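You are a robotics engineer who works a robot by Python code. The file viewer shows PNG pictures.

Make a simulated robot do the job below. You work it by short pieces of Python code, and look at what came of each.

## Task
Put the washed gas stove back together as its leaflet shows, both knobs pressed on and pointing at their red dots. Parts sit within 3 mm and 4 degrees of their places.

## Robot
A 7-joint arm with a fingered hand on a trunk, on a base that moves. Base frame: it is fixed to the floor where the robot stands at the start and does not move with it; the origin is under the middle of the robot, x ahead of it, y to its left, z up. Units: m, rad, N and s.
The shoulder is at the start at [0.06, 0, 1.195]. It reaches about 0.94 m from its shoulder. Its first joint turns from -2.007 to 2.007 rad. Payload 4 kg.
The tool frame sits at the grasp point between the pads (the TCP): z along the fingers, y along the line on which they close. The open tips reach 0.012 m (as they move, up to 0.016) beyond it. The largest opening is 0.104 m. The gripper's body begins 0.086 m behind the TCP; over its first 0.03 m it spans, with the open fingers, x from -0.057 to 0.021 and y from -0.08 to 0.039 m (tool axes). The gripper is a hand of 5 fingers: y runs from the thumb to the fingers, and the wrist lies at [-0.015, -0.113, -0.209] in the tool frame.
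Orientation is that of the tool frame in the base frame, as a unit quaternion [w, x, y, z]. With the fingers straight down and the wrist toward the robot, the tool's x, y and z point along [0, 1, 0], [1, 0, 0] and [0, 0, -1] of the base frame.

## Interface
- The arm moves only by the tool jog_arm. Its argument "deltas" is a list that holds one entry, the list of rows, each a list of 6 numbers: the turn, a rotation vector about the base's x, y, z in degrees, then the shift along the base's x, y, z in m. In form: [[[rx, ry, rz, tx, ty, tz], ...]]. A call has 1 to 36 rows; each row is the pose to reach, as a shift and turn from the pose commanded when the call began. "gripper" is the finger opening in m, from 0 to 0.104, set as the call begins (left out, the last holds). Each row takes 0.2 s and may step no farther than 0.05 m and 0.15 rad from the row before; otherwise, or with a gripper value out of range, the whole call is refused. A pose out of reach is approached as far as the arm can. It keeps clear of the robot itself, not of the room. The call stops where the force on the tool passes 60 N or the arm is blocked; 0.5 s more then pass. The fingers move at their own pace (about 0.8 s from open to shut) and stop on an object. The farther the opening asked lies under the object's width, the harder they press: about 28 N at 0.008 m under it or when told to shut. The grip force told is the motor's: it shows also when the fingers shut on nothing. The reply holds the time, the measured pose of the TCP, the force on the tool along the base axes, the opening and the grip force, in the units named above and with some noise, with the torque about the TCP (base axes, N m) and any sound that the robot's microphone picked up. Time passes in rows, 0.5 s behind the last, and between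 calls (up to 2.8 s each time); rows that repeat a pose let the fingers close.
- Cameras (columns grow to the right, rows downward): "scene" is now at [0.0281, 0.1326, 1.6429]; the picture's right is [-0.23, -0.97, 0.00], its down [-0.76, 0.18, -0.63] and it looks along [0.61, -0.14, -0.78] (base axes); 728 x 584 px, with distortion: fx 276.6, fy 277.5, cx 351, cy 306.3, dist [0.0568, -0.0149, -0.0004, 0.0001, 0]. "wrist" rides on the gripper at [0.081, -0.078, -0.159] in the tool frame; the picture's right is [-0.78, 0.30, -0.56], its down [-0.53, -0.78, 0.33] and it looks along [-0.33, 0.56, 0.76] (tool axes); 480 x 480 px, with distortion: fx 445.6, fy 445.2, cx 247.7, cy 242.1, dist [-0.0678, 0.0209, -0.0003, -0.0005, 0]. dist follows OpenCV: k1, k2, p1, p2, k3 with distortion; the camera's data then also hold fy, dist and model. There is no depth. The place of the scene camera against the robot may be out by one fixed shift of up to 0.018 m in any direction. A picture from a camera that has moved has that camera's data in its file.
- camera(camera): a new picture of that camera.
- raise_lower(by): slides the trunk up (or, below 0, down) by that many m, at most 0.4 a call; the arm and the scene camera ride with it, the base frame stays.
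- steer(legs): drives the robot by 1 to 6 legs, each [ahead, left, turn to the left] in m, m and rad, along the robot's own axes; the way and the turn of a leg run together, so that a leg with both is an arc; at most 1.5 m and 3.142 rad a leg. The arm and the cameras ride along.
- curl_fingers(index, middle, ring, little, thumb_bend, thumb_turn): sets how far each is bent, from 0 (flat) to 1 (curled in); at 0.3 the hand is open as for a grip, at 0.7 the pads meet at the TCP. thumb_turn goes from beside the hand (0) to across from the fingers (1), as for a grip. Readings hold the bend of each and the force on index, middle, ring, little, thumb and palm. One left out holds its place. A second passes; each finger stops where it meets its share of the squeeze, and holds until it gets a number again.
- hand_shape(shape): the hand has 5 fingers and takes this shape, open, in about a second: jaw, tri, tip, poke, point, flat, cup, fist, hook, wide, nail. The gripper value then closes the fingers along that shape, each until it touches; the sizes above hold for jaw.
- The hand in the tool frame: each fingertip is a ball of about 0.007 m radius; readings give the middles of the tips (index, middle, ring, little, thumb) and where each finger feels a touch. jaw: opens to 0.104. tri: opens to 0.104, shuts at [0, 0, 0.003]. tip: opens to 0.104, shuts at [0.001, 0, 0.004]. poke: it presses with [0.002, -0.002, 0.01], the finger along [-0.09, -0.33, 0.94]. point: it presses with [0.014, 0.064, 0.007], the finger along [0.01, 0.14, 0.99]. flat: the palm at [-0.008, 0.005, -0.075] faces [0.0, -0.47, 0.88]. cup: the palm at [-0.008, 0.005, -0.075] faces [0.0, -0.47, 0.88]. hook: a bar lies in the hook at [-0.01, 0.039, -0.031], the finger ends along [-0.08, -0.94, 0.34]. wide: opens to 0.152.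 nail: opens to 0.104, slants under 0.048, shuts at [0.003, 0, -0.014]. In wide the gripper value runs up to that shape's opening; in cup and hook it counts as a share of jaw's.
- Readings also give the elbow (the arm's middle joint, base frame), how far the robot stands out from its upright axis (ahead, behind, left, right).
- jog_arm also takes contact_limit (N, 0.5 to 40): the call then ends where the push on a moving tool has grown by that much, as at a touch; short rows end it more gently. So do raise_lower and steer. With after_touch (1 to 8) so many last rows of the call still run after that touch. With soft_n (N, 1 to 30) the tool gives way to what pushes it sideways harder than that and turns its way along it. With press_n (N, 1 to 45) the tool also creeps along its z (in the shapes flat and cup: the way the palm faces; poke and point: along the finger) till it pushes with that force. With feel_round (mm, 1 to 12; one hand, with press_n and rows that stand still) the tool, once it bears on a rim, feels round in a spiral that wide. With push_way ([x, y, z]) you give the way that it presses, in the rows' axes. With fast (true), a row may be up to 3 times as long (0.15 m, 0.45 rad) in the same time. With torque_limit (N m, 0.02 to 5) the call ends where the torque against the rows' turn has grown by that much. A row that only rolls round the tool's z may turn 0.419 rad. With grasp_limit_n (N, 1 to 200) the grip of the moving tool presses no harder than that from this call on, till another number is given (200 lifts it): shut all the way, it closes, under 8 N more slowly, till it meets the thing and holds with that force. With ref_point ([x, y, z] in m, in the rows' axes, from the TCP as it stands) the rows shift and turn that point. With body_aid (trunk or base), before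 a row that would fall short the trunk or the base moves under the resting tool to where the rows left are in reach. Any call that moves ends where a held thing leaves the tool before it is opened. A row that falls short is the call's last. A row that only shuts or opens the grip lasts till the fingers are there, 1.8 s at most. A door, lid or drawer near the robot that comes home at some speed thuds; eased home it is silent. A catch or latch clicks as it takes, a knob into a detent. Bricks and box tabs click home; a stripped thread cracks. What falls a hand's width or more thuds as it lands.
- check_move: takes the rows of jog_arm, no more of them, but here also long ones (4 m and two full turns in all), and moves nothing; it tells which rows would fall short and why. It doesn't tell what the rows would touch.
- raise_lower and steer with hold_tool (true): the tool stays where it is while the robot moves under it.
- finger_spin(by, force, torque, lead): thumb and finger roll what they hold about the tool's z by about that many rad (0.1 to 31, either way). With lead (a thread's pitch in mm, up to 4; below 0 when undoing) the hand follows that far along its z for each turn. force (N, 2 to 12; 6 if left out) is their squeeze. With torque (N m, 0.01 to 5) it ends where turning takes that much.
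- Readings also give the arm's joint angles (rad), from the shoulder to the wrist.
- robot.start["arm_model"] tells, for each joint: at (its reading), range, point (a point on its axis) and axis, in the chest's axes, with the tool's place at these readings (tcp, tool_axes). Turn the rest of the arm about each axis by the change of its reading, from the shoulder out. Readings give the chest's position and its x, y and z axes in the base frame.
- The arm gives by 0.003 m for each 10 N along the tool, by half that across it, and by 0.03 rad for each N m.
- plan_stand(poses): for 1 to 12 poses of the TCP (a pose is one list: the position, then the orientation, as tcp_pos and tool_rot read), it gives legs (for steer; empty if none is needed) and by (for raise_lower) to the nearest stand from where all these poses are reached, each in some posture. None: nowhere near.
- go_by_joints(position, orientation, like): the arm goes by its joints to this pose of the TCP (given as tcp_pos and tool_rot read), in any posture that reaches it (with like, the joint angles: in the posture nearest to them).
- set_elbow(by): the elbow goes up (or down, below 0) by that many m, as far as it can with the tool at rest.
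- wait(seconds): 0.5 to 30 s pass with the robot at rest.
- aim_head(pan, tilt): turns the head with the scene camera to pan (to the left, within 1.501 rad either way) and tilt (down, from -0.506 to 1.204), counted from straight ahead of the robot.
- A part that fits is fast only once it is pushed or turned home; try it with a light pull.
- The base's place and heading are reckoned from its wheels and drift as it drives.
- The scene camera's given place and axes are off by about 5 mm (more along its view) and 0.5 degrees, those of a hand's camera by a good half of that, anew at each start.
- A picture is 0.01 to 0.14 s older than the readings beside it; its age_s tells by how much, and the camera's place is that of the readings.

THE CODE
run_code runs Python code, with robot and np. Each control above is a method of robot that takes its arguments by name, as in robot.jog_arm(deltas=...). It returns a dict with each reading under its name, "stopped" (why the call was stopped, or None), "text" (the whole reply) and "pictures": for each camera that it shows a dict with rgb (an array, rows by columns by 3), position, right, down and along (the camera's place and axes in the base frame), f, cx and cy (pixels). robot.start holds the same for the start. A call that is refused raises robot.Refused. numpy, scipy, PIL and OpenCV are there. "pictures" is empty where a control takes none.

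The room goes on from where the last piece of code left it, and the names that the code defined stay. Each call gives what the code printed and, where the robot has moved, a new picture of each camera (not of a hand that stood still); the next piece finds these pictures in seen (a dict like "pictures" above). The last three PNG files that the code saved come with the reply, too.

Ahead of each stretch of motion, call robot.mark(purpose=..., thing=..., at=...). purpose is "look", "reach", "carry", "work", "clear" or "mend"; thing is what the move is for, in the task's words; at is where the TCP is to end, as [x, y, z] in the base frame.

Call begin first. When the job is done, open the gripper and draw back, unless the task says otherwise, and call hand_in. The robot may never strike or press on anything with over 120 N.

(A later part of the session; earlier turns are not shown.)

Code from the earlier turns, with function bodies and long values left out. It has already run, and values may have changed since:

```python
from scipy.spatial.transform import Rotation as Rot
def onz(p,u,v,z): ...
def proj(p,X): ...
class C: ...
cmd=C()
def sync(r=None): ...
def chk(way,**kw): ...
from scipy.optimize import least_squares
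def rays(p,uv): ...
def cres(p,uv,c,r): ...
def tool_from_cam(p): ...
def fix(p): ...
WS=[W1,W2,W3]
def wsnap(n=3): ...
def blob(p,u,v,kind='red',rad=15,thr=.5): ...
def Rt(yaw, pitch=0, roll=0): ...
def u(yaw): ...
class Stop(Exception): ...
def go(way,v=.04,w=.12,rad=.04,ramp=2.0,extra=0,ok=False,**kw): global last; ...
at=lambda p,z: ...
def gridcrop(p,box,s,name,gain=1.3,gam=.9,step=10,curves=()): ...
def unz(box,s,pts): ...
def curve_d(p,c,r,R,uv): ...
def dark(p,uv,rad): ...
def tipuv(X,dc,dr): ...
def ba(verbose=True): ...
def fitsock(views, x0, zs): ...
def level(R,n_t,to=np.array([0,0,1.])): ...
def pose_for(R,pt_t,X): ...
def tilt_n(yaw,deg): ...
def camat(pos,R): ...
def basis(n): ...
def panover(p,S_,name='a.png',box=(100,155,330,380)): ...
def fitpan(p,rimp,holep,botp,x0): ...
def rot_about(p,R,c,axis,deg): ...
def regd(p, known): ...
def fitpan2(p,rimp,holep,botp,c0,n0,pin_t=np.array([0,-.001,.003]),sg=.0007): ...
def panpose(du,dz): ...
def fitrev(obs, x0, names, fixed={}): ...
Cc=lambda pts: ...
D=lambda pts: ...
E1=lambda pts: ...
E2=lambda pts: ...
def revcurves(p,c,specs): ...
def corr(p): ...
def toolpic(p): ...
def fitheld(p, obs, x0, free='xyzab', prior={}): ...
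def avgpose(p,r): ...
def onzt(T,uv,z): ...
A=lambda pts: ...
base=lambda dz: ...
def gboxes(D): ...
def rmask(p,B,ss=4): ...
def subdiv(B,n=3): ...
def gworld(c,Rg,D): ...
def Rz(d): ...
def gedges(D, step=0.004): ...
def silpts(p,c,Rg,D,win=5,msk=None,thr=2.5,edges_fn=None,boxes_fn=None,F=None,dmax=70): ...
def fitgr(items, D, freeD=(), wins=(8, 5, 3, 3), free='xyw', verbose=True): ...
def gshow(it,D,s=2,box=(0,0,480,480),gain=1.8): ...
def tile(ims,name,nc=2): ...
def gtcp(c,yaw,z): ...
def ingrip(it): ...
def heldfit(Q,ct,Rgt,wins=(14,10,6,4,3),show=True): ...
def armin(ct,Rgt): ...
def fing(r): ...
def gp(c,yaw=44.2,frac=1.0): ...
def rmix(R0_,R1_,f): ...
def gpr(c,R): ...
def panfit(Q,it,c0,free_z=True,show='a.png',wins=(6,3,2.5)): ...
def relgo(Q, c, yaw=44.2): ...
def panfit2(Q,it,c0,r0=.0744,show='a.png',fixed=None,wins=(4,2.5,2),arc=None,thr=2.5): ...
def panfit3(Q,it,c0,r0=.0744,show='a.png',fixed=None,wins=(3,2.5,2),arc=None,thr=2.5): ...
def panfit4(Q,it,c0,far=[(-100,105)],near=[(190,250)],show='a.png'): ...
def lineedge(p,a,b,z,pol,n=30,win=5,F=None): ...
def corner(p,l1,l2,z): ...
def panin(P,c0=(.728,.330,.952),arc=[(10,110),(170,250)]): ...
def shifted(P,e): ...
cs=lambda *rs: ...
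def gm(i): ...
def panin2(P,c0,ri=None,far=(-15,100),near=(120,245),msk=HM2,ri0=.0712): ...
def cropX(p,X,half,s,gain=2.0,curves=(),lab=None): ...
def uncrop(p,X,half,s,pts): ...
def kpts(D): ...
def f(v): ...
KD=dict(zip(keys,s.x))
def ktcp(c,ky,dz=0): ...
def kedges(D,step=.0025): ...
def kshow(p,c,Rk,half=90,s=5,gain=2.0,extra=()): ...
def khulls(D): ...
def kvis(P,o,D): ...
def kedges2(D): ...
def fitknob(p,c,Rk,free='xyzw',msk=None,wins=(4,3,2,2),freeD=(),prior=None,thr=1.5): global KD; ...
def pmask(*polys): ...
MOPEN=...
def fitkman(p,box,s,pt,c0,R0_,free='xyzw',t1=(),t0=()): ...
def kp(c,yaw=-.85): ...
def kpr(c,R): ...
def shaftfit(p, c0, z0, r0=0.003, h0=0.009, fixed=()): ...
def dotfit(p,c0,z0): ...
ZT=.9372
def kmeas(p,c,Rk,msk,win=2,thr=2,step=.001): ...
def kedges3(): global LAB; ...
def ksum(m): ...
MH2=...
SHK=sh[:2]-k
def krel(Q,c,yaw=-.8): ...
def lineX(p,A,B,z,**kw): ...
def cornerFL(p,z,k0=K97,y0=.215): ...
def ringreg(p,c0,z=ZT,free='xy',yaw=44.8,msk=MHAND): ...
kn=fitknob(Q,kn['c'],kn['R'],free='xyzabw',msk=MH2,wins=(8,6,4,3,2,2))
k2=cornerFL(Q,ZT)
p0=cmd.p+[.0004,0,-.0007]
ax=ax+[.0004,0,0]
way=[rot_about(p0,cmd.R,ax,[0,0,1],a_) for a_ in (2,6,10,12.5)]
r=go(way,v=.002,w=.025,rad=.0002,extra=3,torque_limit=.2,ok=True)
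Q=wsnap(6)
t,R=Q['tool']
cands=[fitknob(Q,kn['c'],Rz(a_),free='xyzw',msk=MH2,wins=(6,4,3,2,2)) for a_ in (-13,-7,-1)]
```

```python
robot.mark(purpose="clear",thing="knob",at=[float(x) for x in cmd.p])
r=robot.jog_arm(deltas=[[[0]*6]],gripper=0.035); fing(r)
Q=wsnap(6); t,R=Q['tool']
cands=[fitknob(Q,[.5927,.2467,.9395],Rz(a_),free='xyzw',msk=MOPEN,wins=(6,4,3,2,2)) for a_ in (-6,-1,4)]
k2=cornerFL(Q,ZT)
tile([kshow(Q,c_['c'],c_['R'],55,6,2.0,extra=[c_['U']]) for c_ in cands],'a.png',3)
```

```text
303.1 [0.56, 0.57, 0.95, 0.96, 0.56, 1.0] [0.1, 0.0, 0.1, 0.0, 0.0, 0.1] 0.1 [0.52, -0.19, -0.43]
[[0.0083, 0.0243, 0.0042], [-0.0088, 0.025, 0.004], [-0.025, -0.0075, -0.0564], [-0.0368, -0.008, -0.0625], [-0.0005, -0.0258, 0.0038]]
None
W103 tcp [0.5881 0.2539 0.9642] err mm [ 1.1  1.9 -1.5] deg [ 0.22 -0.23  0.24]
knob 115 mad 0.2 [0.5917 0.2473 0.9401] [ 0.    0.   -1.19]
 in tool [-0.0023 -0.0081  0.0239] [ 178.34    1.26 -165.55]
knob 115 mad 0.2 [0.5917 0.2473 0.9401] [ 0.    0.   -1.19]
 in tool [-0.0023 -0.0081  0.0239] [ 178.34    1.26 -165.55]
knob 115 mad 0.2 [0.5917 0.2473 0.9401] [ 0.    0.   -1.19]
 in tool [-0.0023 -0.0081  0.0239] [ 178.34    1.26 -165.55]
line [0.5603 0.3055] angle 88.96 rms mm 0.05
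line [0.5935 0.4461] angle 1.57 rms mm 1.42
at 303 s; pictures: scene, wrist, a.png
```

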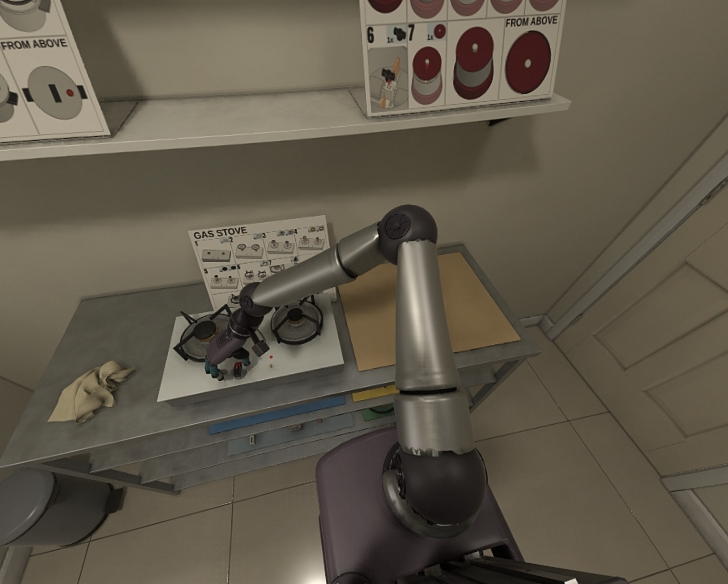

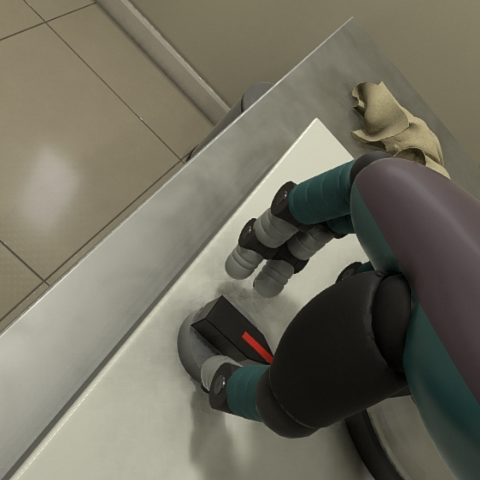

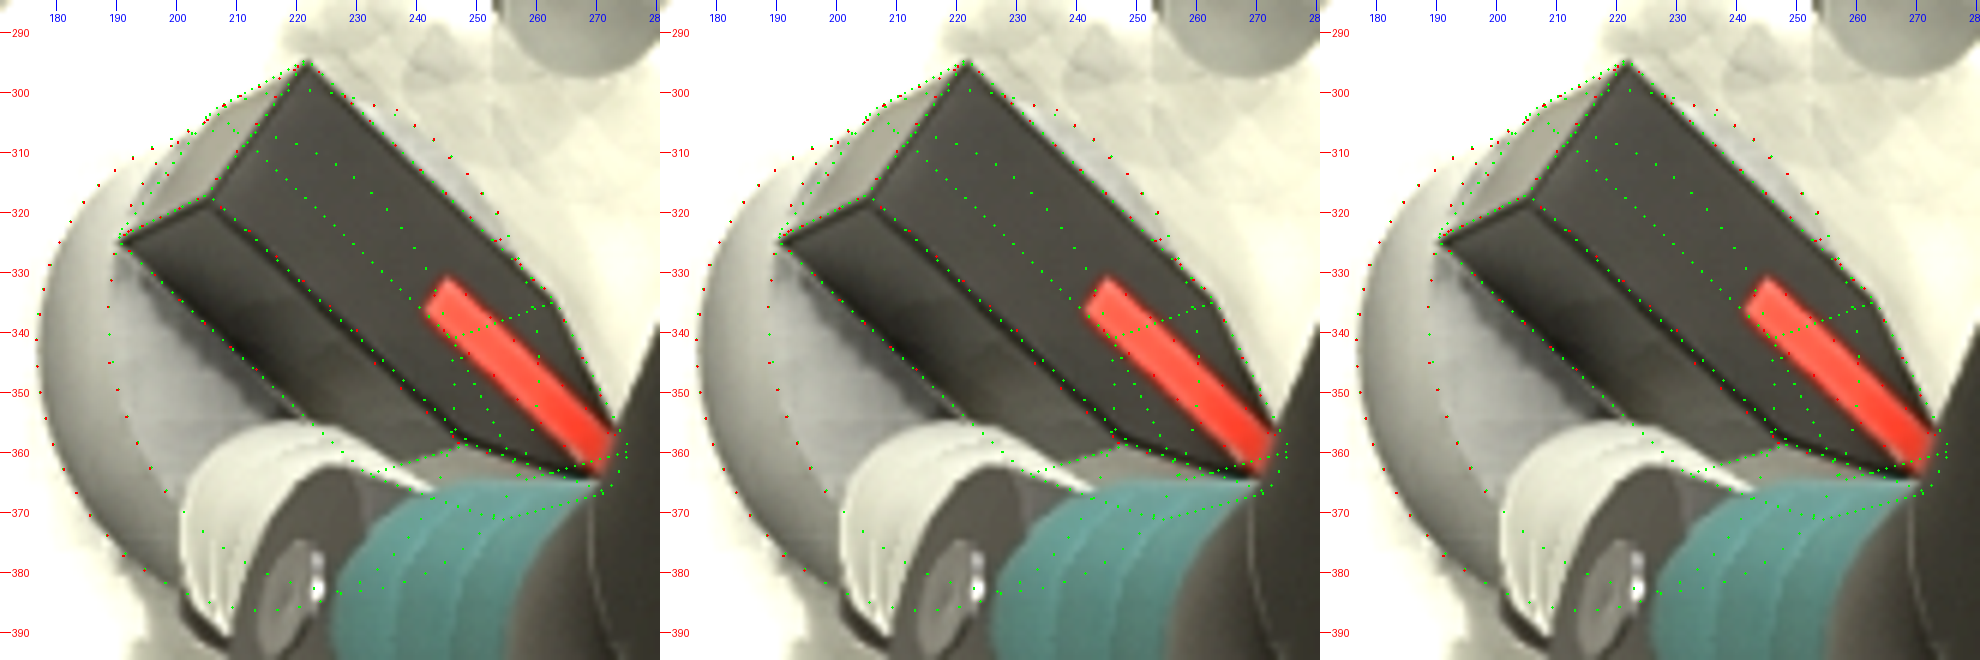

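```python
KL=cands[0]
k2fit=fitknob(WS[0],[.606,-.308,.8605],Rz(-135),free='xyw',wins=(5,4,3,2,2))
kshow(WS[0],k2fit['c'],k2fit['R'],35,10,2.0).save('a.png')
K2=k2fit['c'].copy(); KY2=Rot.from_matrix(k2fit['R']).as_euler('xyz',degrees=True)[2]; KB=.0035
hov=ktcp(K2,KY2,.035)
w=[(at(cmd.p,1.03),cmd.R),(np.array([.595,-.03,1.035]),Rt(25)),(at(hov,.98)+[0,.03,0],Rt(KY2+97)),(hov,Rt(KY2+90))]
chk(w,w=.14)
```

```text
knob 152 mad 0.61 [ 0.6135 -0.308   0.8605] [   0.    0. -144.]
 in tool [0.0334 0.0135 0.3555] [-179.97   -0.03 -125.64]
25 every row is in reach
fingertips at the last pose, as now bent (base frame): [[0.64, -0.32, 0.914], [0.625, -0.33, 0.914], [0.593, -0.314, 0.974], [0.583, -0.32, 0.98], [0.602, -0.284, 0.915]]
at 303 s; pictures: scene, wrist, a.png
```

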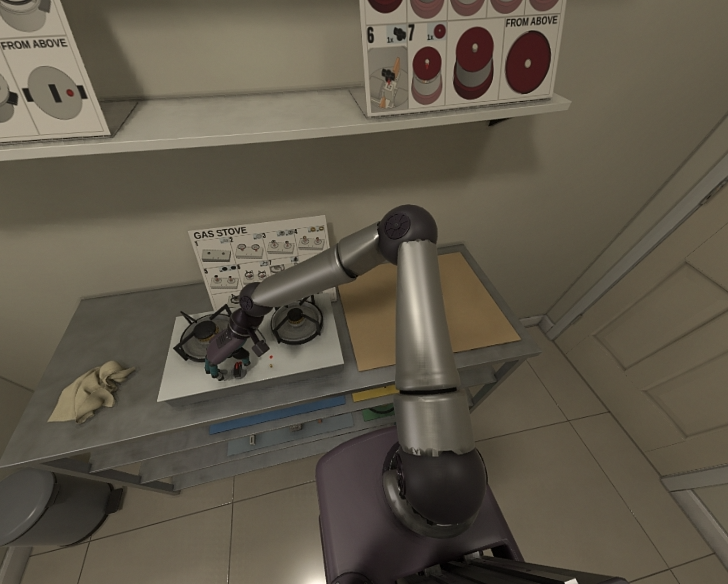

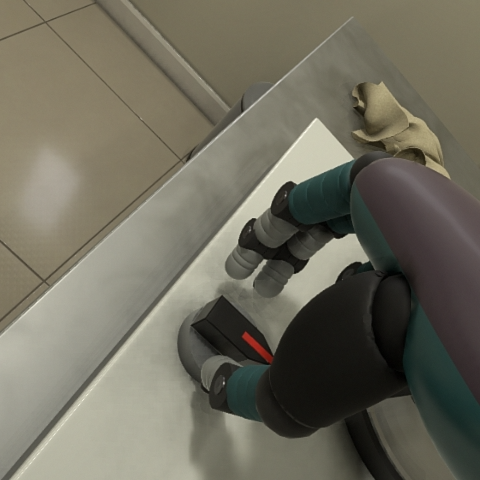

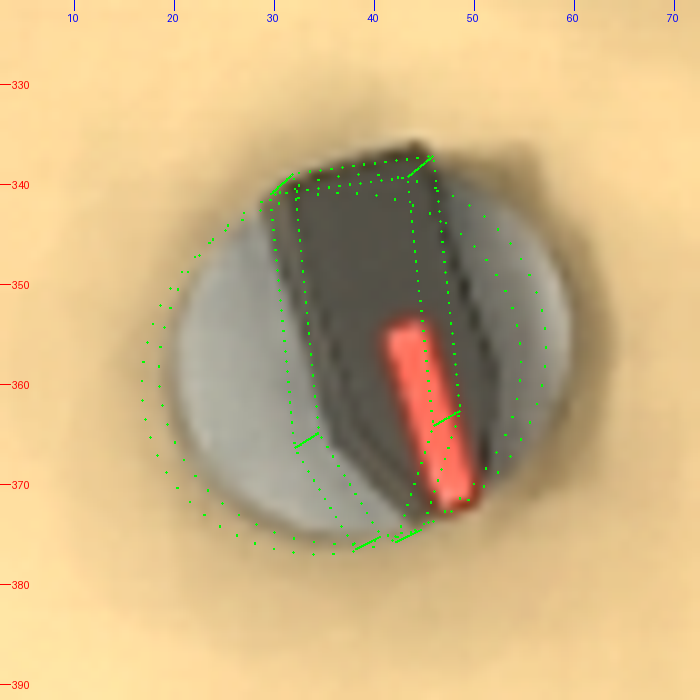

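```python
A_=onz(WS[0],(403+.5)/10-.5+3,(325+.5)/10-.5+322,.8863); B_=onz(WS[0],(461+.5)/10-.5+3,(505+.5)/10-.5+322,.8863)
ky=np.degrees(np.arctan2(*(B_-A_)[[1,0]])); print(A_,B_,ky)
k2fit=fitknob(WS[0],at(A_,.8605),Rz(ky),free='xyw',wins=(2,2,1.5))
K2=k2fit['c'].copy(); KY2=Rot.from_matrix(k2fit['R']).as_euler('xyz',degrees=True)[2]
assert abs(KY2-ky)<4
hov=ktcp(K2,KY2,.035)
w=[(at(cmd.p,1.03),cmd.R),(np.array([.595,-.03,1.035]),Rt(25)),(at(hov,.98)+[0,.03,0],Rt(KY2+97)),(hov,Rt(KY2+90))]
robot.mark(purpose="reach",thing="second knob",at=[float(x) for x in ktcp(K2,KY2)])
r=go(w,v=.042,w=.14,rad=.025)
Q=wsnap(4)
kn=fitknob(Q,K2,Rz(KY2),msk=MOPEN,prior=(.861,.001),wins=(7,5,3,2,2))
kshow(Q,kn['c'],kn['R'],60,7,extra=[kn['U']]).save('a.png')
```

```text
[ 0.6156 -0.3091  0.8863] [ 0.6027 -0.323   0.8863] -132.82185079912614
knob 152 mad 0.27 [ 0.6153 -0.3092  0.8605] [   0.      0.   -132.83]
 in tool [0.0322 0.0152 0.3555] [-179.96   -0.02 -136.81]
{'stopped': None, 'time_s': 308.8, 'tcp_pos': [0.6191, -0.3077, 0.9194], 'ft_force': [-0.3, 0.2, 0.7], 'ft_torque': [-0.04, -0.01, -0.01], 'grip_width': 0.0362, 'grip_force': 0.0, 'finger forces': [0.1, 0.0, 0.0, 0.0, 0.0, 0.0], 'joint angles': [0.543, 0.689, 0.112, 2.183, 0.59, -0.433, -0.356]}
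   joints allow a turn about the tool's z of [5.76, -4.189]
W104 tcp [ 0.6198 -0.3099  0.9192] err mm [ 2.2 -3.2 -0.3] deg [-0.44  0.1   0.18]
knob 125 mad 0.2 [ 0.6135 -0.3095  0.8624] [   0.      0.   -133.43]
 in tool [-0.0035 -0.0052  0.0568] [ 179.76   -0.39 -179.23]
at 309 s; pictures: scene, wrist, a.png
```

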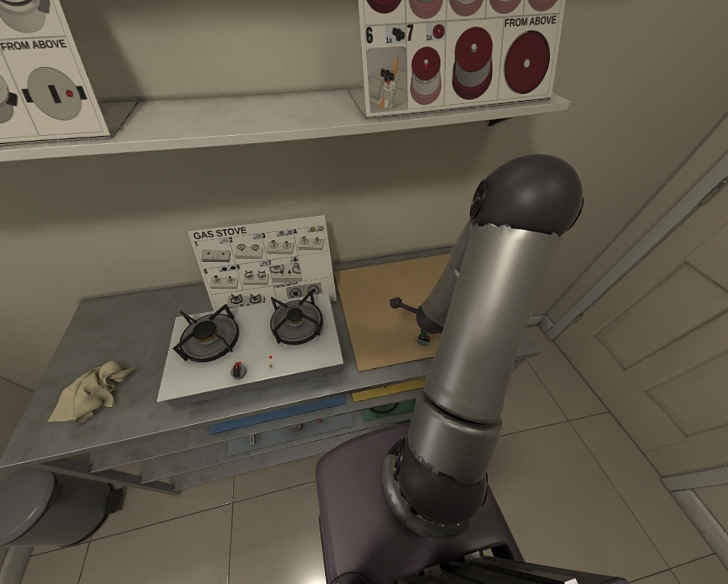

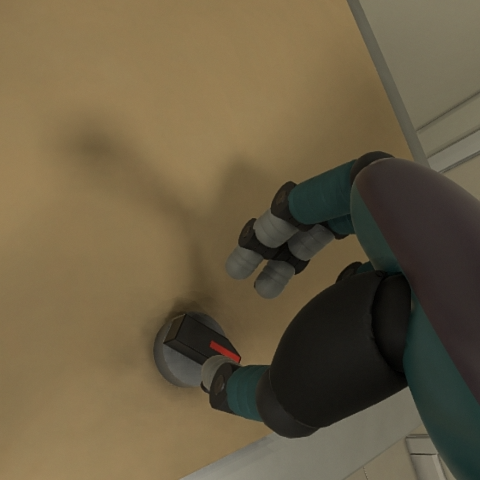

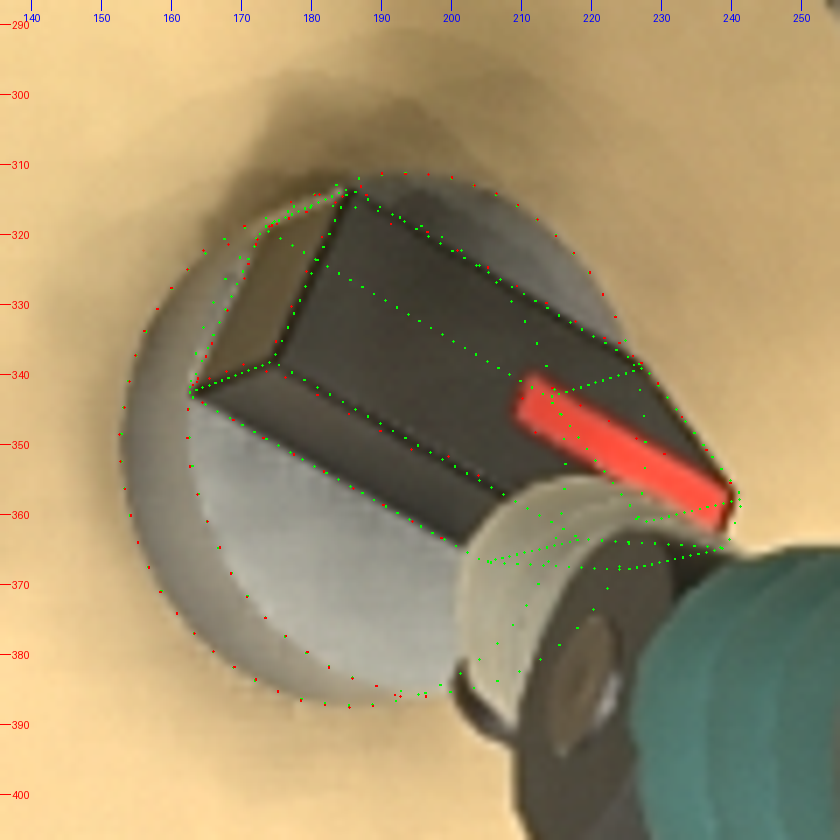

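```python
t,R=Q['tool']
tgt=cmd.p+R@(kn['ct']-np.array([-.0042,-.0028,.0235]))
r=go([(tgt,Rt(-133.4+90))],v=.015,contact_limit=4,ok=True); fing(r)
Q=wsnap(3); kn=fitknob(Q,kn['c'],kn['R'],msk=MOPEN,prior=(.862,.001),wins=(8,6,4,3,2))
ok_=-.0065<kn['ct'][0]<-.0022 and abs(kn['ct'][1]+.002)<.004 and abs(kn['ct'][2]-.0237)<.0018
if ok_:
    r=robot.jog_arm(deltas=[[[0]*6]],gripper=0.0); fing(r); print(r['grip_width'])
    Q=wsnap(4); t,R=Q['tool']
    cands=[fitknob(Q,t+R@np.array([kn['ct'][0],-.0045,kn['ct'][2]]),Rz(-133.4+a_),free='xyzw',msk=MH2,wins=(6,4,3,2,2)) for a_ in (-6,0,5)]
    tile([kshow(Q,c_['c'],c_['R'],55,6,2.0,extra=[c_['U']]) for c_ in cands],'a.png',3)
else: kshow(Q,kn['c'],kn['R'],60,8).save('a.png')
```

```text
{'stopped': None, 'time_s': 310.8, 'tcp_pos': [0.6182, -0.3046, 0.8849], 'ft_force': [0.5, 0.4, 1.0], 'ft_torque': [-0.01, 0.0, -0.03], 'grip_width': 0.0362, 'grip_force': 0.1, 'finger forces': [0.1, 0.1, 0.1, 0.0, 0.0, 0.0], 'joint angles': [0.56, 0.803, 0.14, 2.166, 0.536, -0.529, -0.3]}
   joints allow a turn about the tool's z of [5.76, -4.189]
310.8 [0.56, 0.57, 0.95, 0.96, 0.56, 1.0] [0.1, 0.1, 0.1, 0.0, 0.0, 0.0] 0.1 None
[[0.0083, 0.0243, 0.0042], [-0.0088, 0.025, 0.004], [-0.0251, -0.0079, -0.0559], [-0.0368, -0.008, -0.0625], [-0.0005, -0.0258, 0.0038]]
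None
W105 tcp [ 0.6185 -0.3049  0.8853] err mm [ 2.2 -0.1 -0.9] deg [-0.4   0.07  0.33]
knob 127 mad 0.31 [ 0.6147 -0.3077  0.8618] [   0.      0.   -133.57]
 in tool [-0.0045 -0.001   0.0235] [ 179.77   -0.34 -179.5 ]
312.5 [0.67, 0.68, 0.97, 0.98, 0.65, 1.0] [14.9, 10.0, 0.1, 0.1, 24.9, 0.0] 27.8 [0.02, -0.18, 0.14]
[[0.0075, 0.01, 0.0038], [-0.0104, 0.0098, 0.0022], [-0.0252, -0.0068, -0.0589], [-0.0361, -0.0075, -0.0659], [-0.0003, -0.012, 0.0019]]
[[0.0063, 0.0057, 0.0043], [-0.0099, 0.0073, 0.0026], None, None, [0.0004, -0.0076, 0.0019]]
0.0093
W106 tcp [ 0.6184 -0.3046  0.8853] err mm [ 2.1  0.3 -0.9] deg [-0.39  0.06  0.33]
knob 71 mad 0.44 [ 0.6122 -0.3096  0.8573] [   0.      0.   -133.99]
 in tool [-0.0077 -0.0012  0.028 ] [ 179.77   -0.32 -179.08]
knob 70 mad 0.43 [ 0.6122 -0.3094  0.8576] [   0.      0.   -133.96]
 in tool [-0.0076 -0.0013  0.0277] [ 179.77   -0.32 -179.11]
knob 67 mad 0.4 [ 0.6123 -0.3093  0.858 ] [   0.      0.   -133.69]
 in tool [-0.0075 -0.0014  0.0273] [ 179.77   -0.32 -179.38]
at 313 s; pictures: scene, wrist, a.png
```

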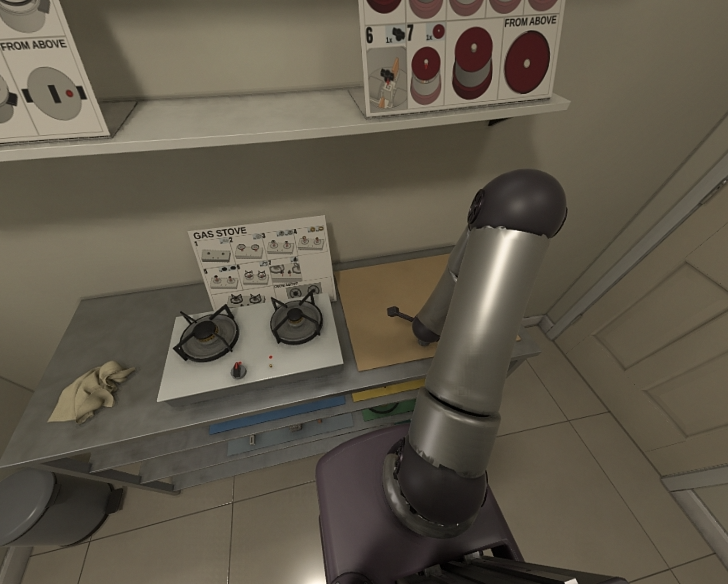

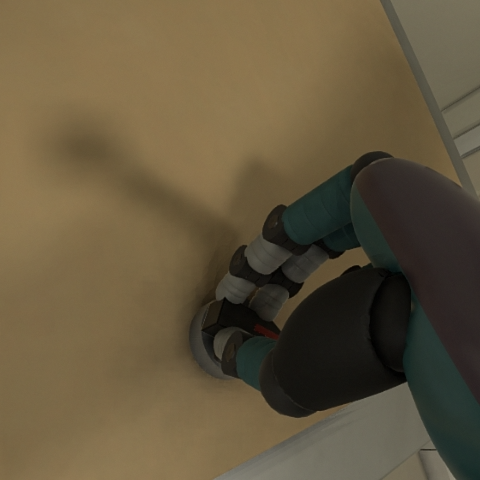

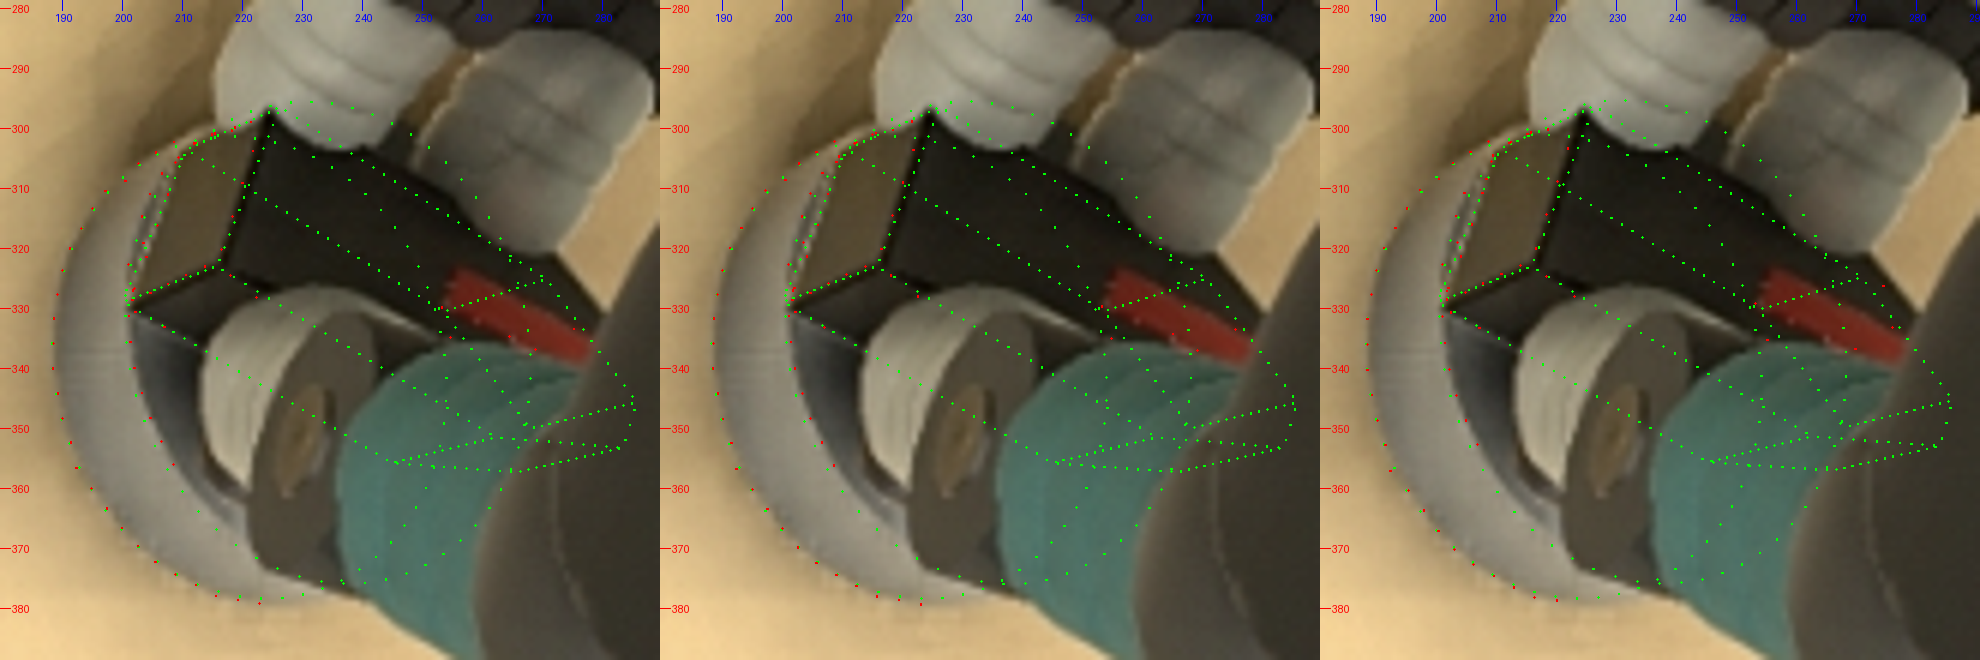

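```python
c,Rk=fitkman(Q,(180,279,290,389),6,dict(tRL=(271,105),tRR=(220,265),bRR=(130,311),bRL=(178,151),redL=(460,266),redR=(443,305),tSL=(555,252)),np.array([.6147,-.3077,.8618]),Rz(-131),'xyzw',
   [(131,345),(140,410),(175,480)],[(53,340),(62,270),(93,205),(130,165),(62,420),(105,510),(180,580),(260,604)])
print(c,Rot.from_matrix(Rk).as_euler('xyz',degrees=True))
MH3=pmask([(213,288),(228,262),(300,230),(300,300),(274,318),(266,323),(256,315),(248,308),(240,306),(231,304),(226,294),(214,297)],[(210,346),(214,331),(226,324),(240,324),(254,333),(270,335),(279,337),(282,326),(296,305),(300,420),(236,378),(220,372),(214,358)])
kn=fitknob(Q,c,Rk,free='xyzw',msk=MH3,wins=(2,2,1.5))
kshow(Q,kn['c'],kn['R'],55,8,2.2,extra=[kn['U']]).save('a.png')
```

```text
rms 0.81
[ 0.6128 -0.3064  0.8633] [   0.        0.     -129.5503]
knob 74 mad 0.38 [ 0.6124 -0.3055  0.8651] [   0.      0.   -131.05]
 in tool [-0.0047 -0.0038  0.0202] [179.79  -0.33 177.98]
at 313 s; pictures: a.png
```

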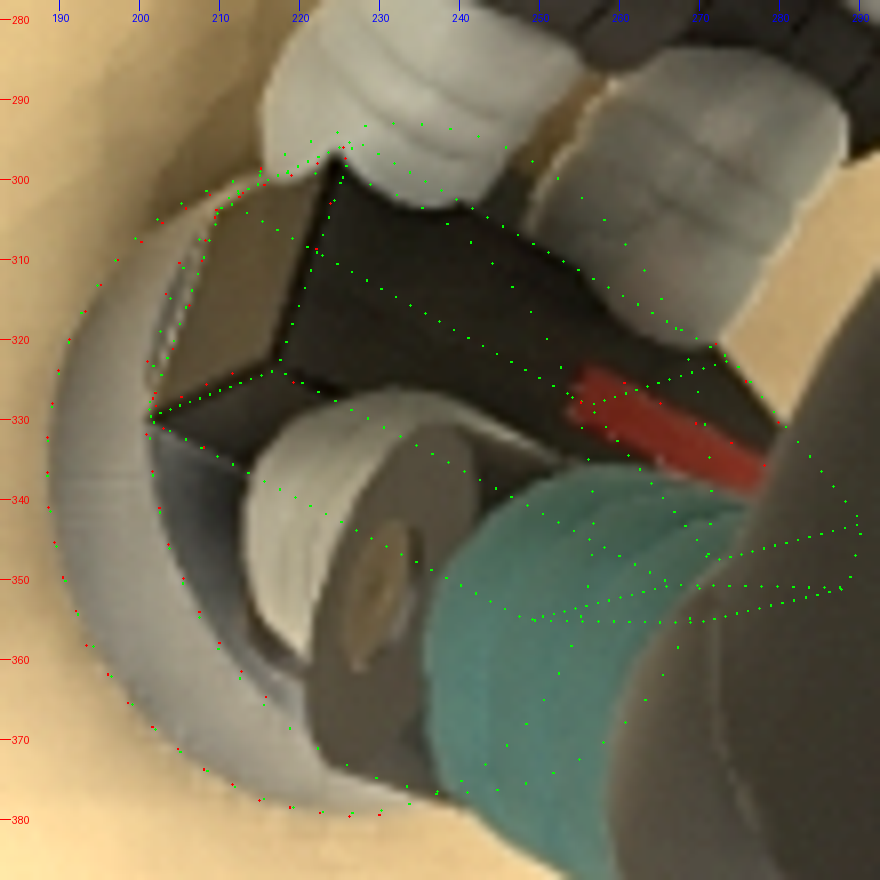

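```python
t,R=Q['tool']; kct=np.array([-.0055,-.003,.023]); kRt=R.T@Rz(-130.3)
R_end=kp([0,0,0])[1]; SR=np.array([.5922,.1645,.937])
w=[kpr([.612,-.30,.92],cmd.R),kpr([.60,-.15,1.005],rmix(cmd.R,R_end,.3)),kpr([.594,.02,1.01],rmix(cmd.R,R_end,.7)),kpr(at(SR,1.002),R_end)]
chk(w)
robot.mark(purpose="carry",thing="second knob",at=[float(x) for x in kp(at(SR,.94))[0]])
r=go(w,v=.036,w=.13,rad=.04,ramp=3,extra=1); fing(r)
Q=wsnap(6); t,R=Q['tool']
kn=fitknob(Q,t+R@kct,R@kRt,free='xyzabw',msk=MH3,wins=(4,3,2,2))
tile([kshow(Q,kn['c'],kn['R'],55,8,2.0,extra=[kn['U']]),gridcrop(Q,(130,300,240,410),8,None,gain=1.2)],'a.png')
```

```text
23 every row is in reach
fingertips at the last pose, as now bent (base frame): [[0.583, 0.179, 1.019], [0.599, 0.179, 1.02], [0.612, 0.16, 1.082], [0.623, 0.158, 1.088], [0.587, 0.157, 1.021]]
{'stopped': None, 'time_s': 318.7, 'tcp_pos': [0.5879, 0.1687, 1.0242], 'ft_force': [0.6, 0.7, -0.6], 'ft_torque': [0.0, 0.02, 0.0], 'grip_width': 0.0024, 'grip_force': 20.0, 'finger forces': [0.0, 16.0, 0.0, 0.0, 18.7, 0.0], 'joint angles': [0.431, 0.829, 1.105, 1.962, -0.347, 0.401, -0.836]}
   touch [None, [-0.0087, 0.0099, 0.0034], None, None, [-0.0035, -0.0056, 0.0015]]
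   joints allow a turn about the tool's z of [0.873, -2.967]
318.7 [0.74, 0.64, 1.0, 1.0, 0.68, 1.0] [0.0, 16.0, 0.0, 0.0, 18.7, 0.0] 20.0 None
[[0.0057, -0.0056, -0.0004], [-0.0076, 0.0135, 0.0049], [-0.0252, -0.0038, -0.0664], [-0.0372, -0.0048, -0.0708], [-0.0041, -0.0081, 0.0014]]
[None, [-0.0087, 0.0099, 0.0034], None, None, [-0.0035, -0.0056, 0.0015]]
W107 tcp [0.5867 0.1695 1.0247] err mm [-0.1  1.7 -0.3] deg [ 0.52 -0.11  0.17]
knob 46 mad 0.76 [0.5947 0.1674 0.9994] [-0.76 -1.76  3.73]
 in tool [-0.0079 -0.0019  0.0254] [178.55   1.27 172.79]
at 319 s; pictures: scene, wrist, a.png
```

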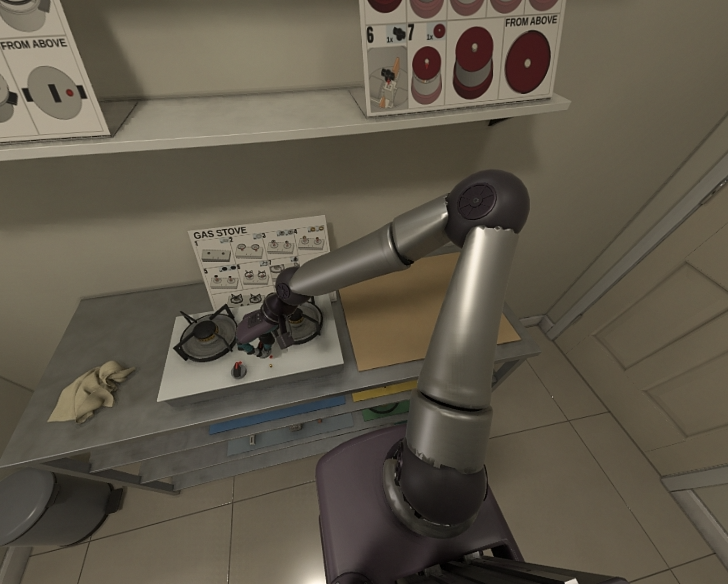

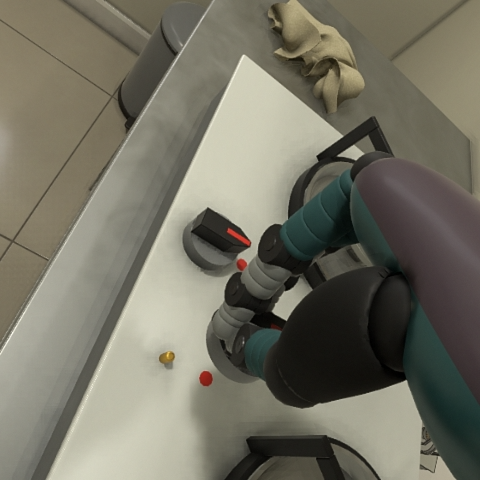

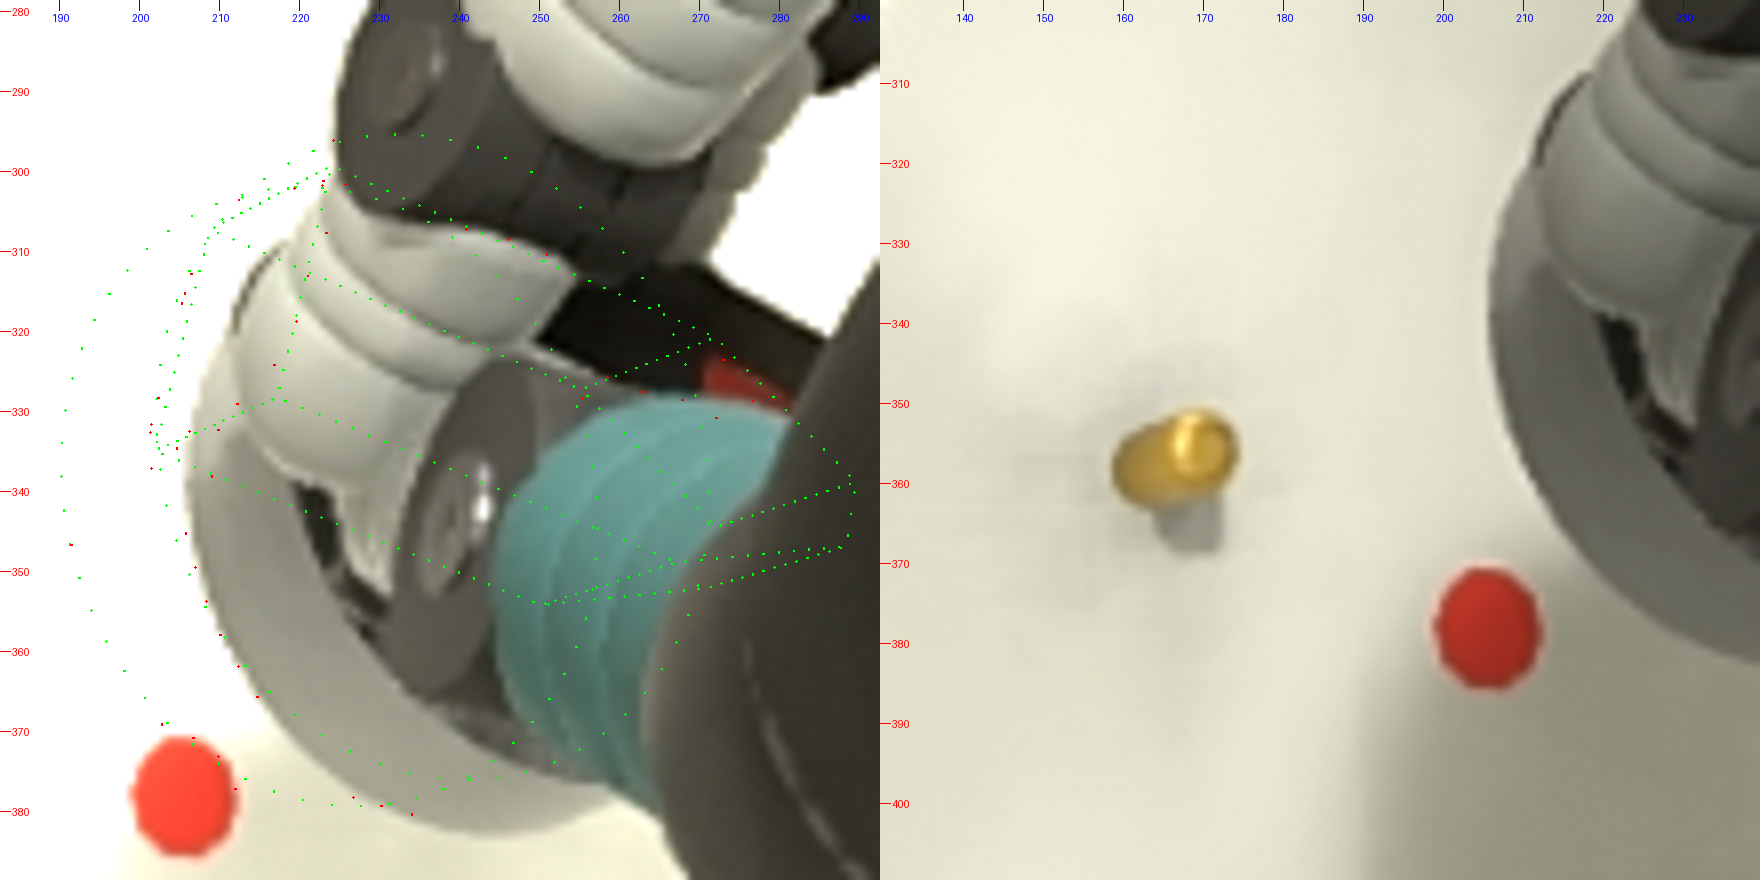

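```python
Q107=Q
Q2=wsnap(6); print(np.abs(Q2['rgb'][300:390,200:290].astype(float)-Q['rgb'][300:390,200:290]).mean())
gridcrop(Q2,(195,290,305,400),9,'a.png',gain=2.2,gam=.75)
sh,hl,U=shaftfit(Q2,onz(Q2,164,358,ZT),ZT); dt=dotfit(Q2,onz(Q2,205,378,ZT),ZT); print(dt[:2]-sh[:2],np.degrees(np.arctan2(*(dt[:2]-sh[:2])[::-1])))
kl=fitknob(Q2,KL['c'],KL['R'],free='xyzw',msk=None,wins=(5,3,2,2)); dl=dotfit(Q2,onz(Q2,242,264,ZT),ZT)
kshow(Q2,kl['c'],kl['R'],55,8,1.6,extra=[kl['U']]).save('b.png')
```

```text
W108 tcp [0.5867 0.1695 1.0247] err mm [-0.1  1.7 -0.3] deg [ 0.52 -0.11  0.17]
1.2646913580246915
shaft [0.5913 0.1657 0.003  0.0081] rms 0.16
{'x': 0.6213, 'y': 0.1652, 'r': 0.0045, 'z': 0.9372} rms 0.07
{'x': 0.6213, 'y': 0.1652, 'r': 0.0045, 'z': 0.9372} rms 0.07
{'x': 0.6213, 'y': 0.1652, 'r': 0.0045, 'z': 0.9372} rms 0.07
[ 0.03   -0.0005] -0.9567326256166119
knob 161 mad 0.23 [0.5909 0.2472 0.9414] [ 0.   0.  -0.7]
 in tool [0.0011 0.0767 0.0843] [179.27  -0.44 177.25]
{'x': 0.6222, 'y': 0.2497, 'r': 0.0041, 'z': 0.9372} rms 0.44
{'x': 0.6222, 'y': 0.2497, 'r': 0.0041, 'z': 0.9372} rms 0.42
{'x': 0.6222, 'y': 0.2497, 'r': 0.0041, 'z': 0.9372} rms 0.38
at 319 s; pictures: a.png, b.png
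```

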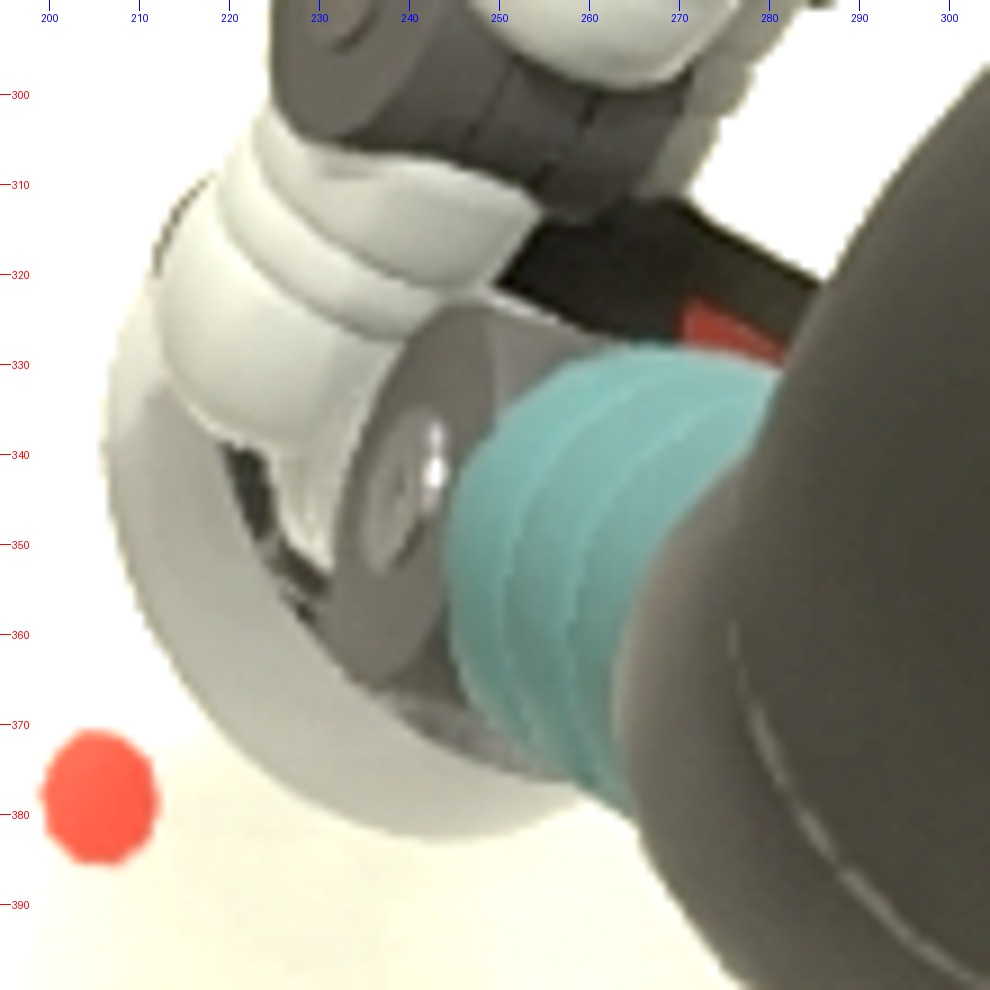

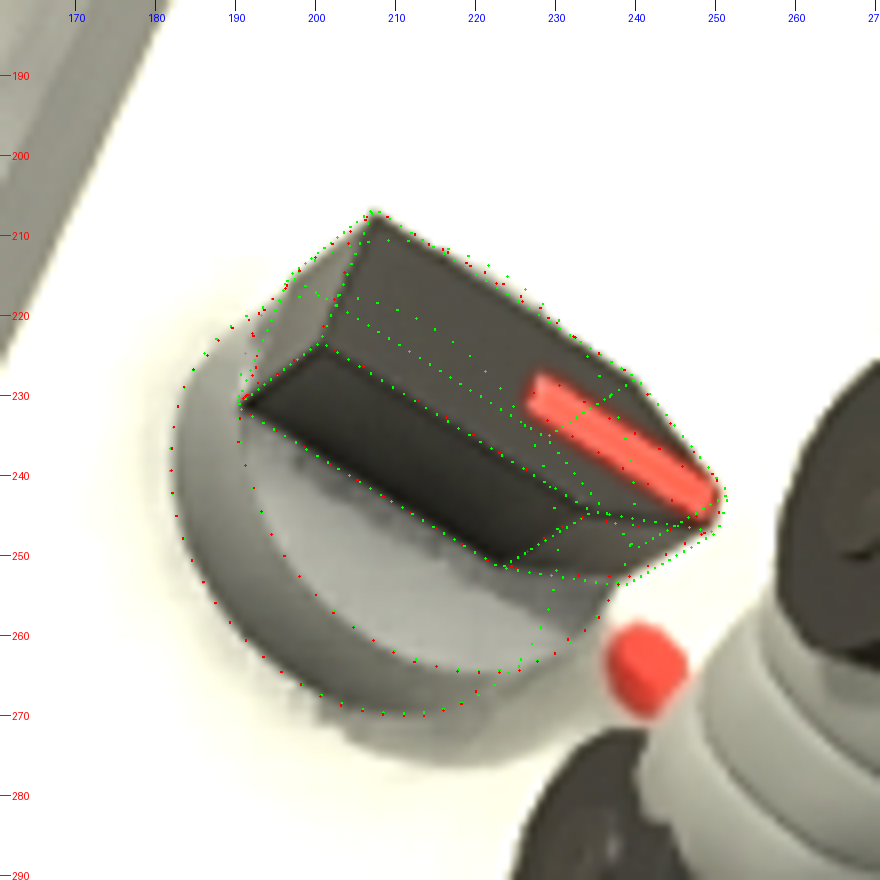

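```python
Q=Q2; t,R=Q['tool']
def fitk2(p,box,s,t0,t1,redL,lines,c0,R0_,free='xyzabw'):
    U=lambda a:np.array(unz(box,s,a))
    def un(v):
        x=dict(zip(free,v)); g=lambda k:x.get(k,0); return c0+[g('x'),g('y'),g('z')],Rot.from_rotvec(np.array([g('a'),g('b'),g('w')])*50).as_matrix()@R0_
    def f(v):
        c,Rk=un(v); o=[curve_d(p,c+Rk[:,2]*KD['h'],KD['R1'],Rk,U(t1)),curve_d(p,c,KD['R0'],Rk,U(t0))]
        o.append((proj(p,c+Rk@[KD['xr'],KD['wr']/2,KD['H']+.0003])-U([redL])).ravel())
        for (A,B),pts in lines:
            a,b=proj(p,[c+Rk@A,c+Rk@B]); d=(b-a)/np.linalg.norm(b-a); e=U(pts)-a; o.append(e[:,0]*d[1]-e[:,1]*d[0])
        return np.concatenate(o)
    s_=least_squares(f,np.zeros(len(free)),x_scale=1e-3); c,Rk=un(s_.x); print('rms',s_.fun.std().round(2),c,Rot.from_matrix(Rk).as_euler('xyz',degrees=True).round(1)); return c,Rk
K_=kpts(KD); H_=KD['H']+.0003
args=((195,290,305,400),9,[(104,440),(110,365),(115,540),(155,650),(225,745),(320,815),(440,842),(530,828),(580,805)],[(222,450),(240,510),(280,595),(340,670),(420,738),(500,772),(560,781)],(693,297),
 [((np.array(K_['tRL']),np.array(K_['tSL'])),[(705,217),(820,283)]),((np.array([0,KD['wr']/2,H_]),np.array([.018,KD['wr']/2,H_])),[(785,355)])])
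c,Rk=fitk2(Q,*args,t+R@np.array([-.013,-.001,.024]),Rz(0))
MH4=pmask([(209,318),(218,305),(226,290),(280,290),(274,312),(271,313),(256,316),(251,321),(262,326),(275,327),(283,329),(287,320),(305,295),(305,400),(262,380),(244,370),(234,368),(228,358),(222,350),(218,341),(211,334)])
kn=fitknob(Q,c,Rk,free='xyzabw',msk=MH4,wins=(2,2,1.5))
for P_ in ([-.0087,.0099,.0034],[-.0035,-.0056,.0015],[.0057,-.0056,-.0004]): print((kn['Rt'].T@(np.array(P_)-kn['ct'])).round(4))
kshow(Q,kn['c'],kn['R'],55,8,2.0,extra=[kn['U']]).save('a.png')
```

```text
rms 0.28 [0.6017 0.1675 1.0022] [-7.1 -4.9 -3.3]
knob 34 mad 0.07 [0.6004 0.167  1.0043] [-6.35 -3.73 -3.45]
 in tool [-0.0137 -0.0019  0.0205] [172.9    3.33 179.95]
[-0.004   0.0096  0.0187]
[-0.0091 -0.006   0.019 ]
[-0.0182 -0.0063  0.0214]
at 319 s; pictures: a.png
```

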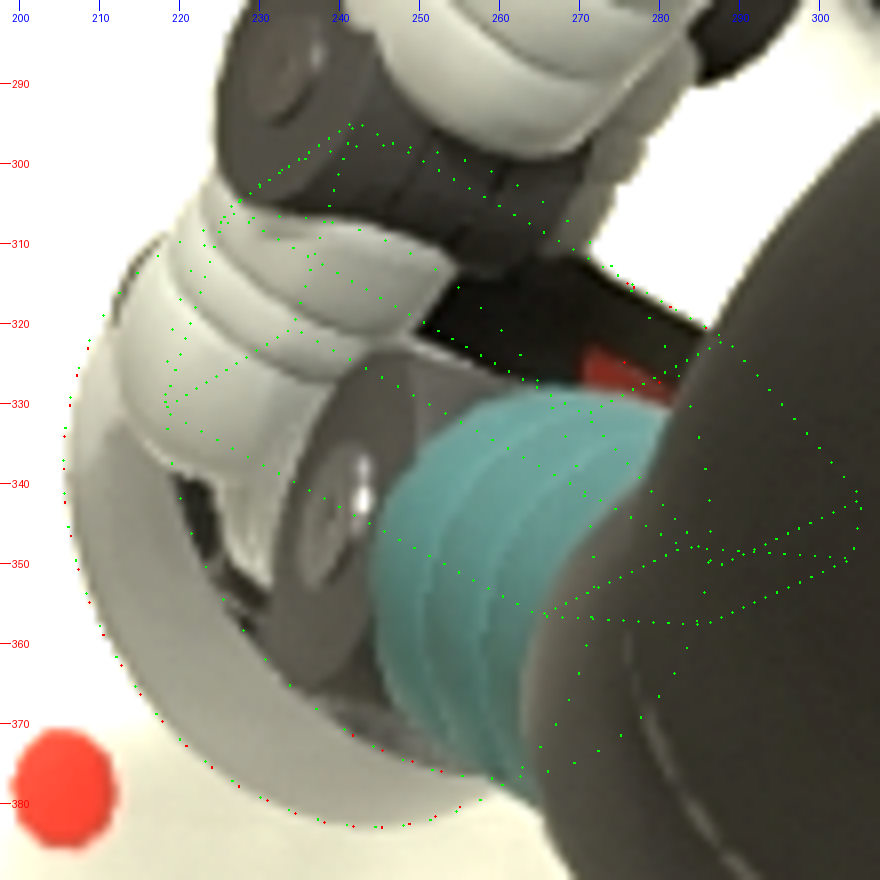

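```python
kct=np.array([-.0152,-.0008,.023]); Rest=rmix(Rz(-3.4),Rk,.75); kRt=R.T@Rest
SH2=sh[:2].copy(); PARK=np.array([.596,.122])
p1,R1=krel(Q,[PARK[0],PARK[1],.965],yaw=-2); p2,_=krel(Q,[PARK[0],PARK[1],.945],yaw=-2)
robot.mark(purpose="mend",thing="second knob",at=[float(x) for x in p2-[0,0,.008]])
r=go([(p1,R1),(p2,R1)],v=.011,w=.03,rad=.015,ramp=2); fing(r)
r=go([(cmd.p-[0,0,.014],R1)],v=.0025,contact_limit=2.5,ok=True); fing(r)
Q=wsnap(4); gridcrop(Q,(180,280,310,410),7,'a.png',gain=2,gam=.8)
```

```text
{'stopped': None, 'time_s': 321.3, 'tcp_pos': [0.5858, 0.1181, 0.9687], 'ft_force': [1.0, -0.3, -0.4], 'ft_torque': [0.01, -0.03, 0.0], 'grip_width': 0.0024, 'grip_force': 19.3, 'finger forces': [0.0, 18.8, 0.0, 0.0, 20.2, 0.1], 'joint angles': [0.618, 1.073, 1.101, 2.002, -0.407, 0.393, -1.044]}
   touch [None, [-0.0076, 0.0109, 0.0048], None, None, [-0.0023, -0.0044, 0.0024]]
   joints allow a turn about the tool's z of [6.283, -2.967]
321.3 [0.74, 0.65, 1.0, 1.0, 0.69, 1.0] [0.0, 18.8, 0.0, 0.0, 20.2, 0.1] 19.3 None
[[0.0062, -0.0051, 0.0004], [-0.0072, 0.014, 0.0041], [-0.0252, -0.0038, -0.0664], [-0.0372, -0.0048, -0.0708], [-0.0024, -0.0082, 0.0021]]
[None, [-0.0076, 0.0109, 0.0048], None, None, [-0.0023, -0.0044, 0.0024]]
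{'stopped': "stopped in row 6: the force on the tool changed by as much as was asked; the commanded pose now lies on the row's line, as far along as the tool got", 'time_s': 323.0, 'tcp_pos': [0.5845, 0.1197, 0.9621], 'ft_force': [0.7, 0.2, -0.2], 'ft_torque': [-0.02, -0.04, 0.0], 'grip_width': 0.0024, 'grip_force': 23.8, 'finger forces': [0.0, 22.3, 0.0, 0.0, 25.9, 0.1], 'joint angles': [0.611, 1.08, 1.087, 2.004, -0.412, 0.379, -1.047]}
   touch [None, [-0.0085, 0.0084, 0.0044], None, None, [0.0018, -0.0053, 0.0017]]
   joints allow a turn about the tool's z of [6.283, -2.967]
   stopped in row 6 the force on the tool changed by as much as was asked; the commanded pose now lies on the row's line, as far along as the tool got
323.0 [0.73, 0.67, 1.0, 1.0, 0.69, 1.0] [0.0, 22.3, 0.0, 0.0, 25.9, 0.1] 23.8 None
[[0.0081, -0.0033, -0.0006], [-0.0098, 0.0124, 0.004], [-0.0252, -0.0038, -0.0664], [-0.0372, -0.0048, -0.0708], [-0.0001, -0.008, 0.0013]]
[None, [-0.0085, 0.0084, 0.0044], None, None, [0.0018, -0.0053, 0.0017]]
W109 tcp [0.5835 0.1194 0.9642] err mm [0. 0. 0.] deg [0. 0. 0.]
at 323 s; pictures: scene, wrist, a.png
```

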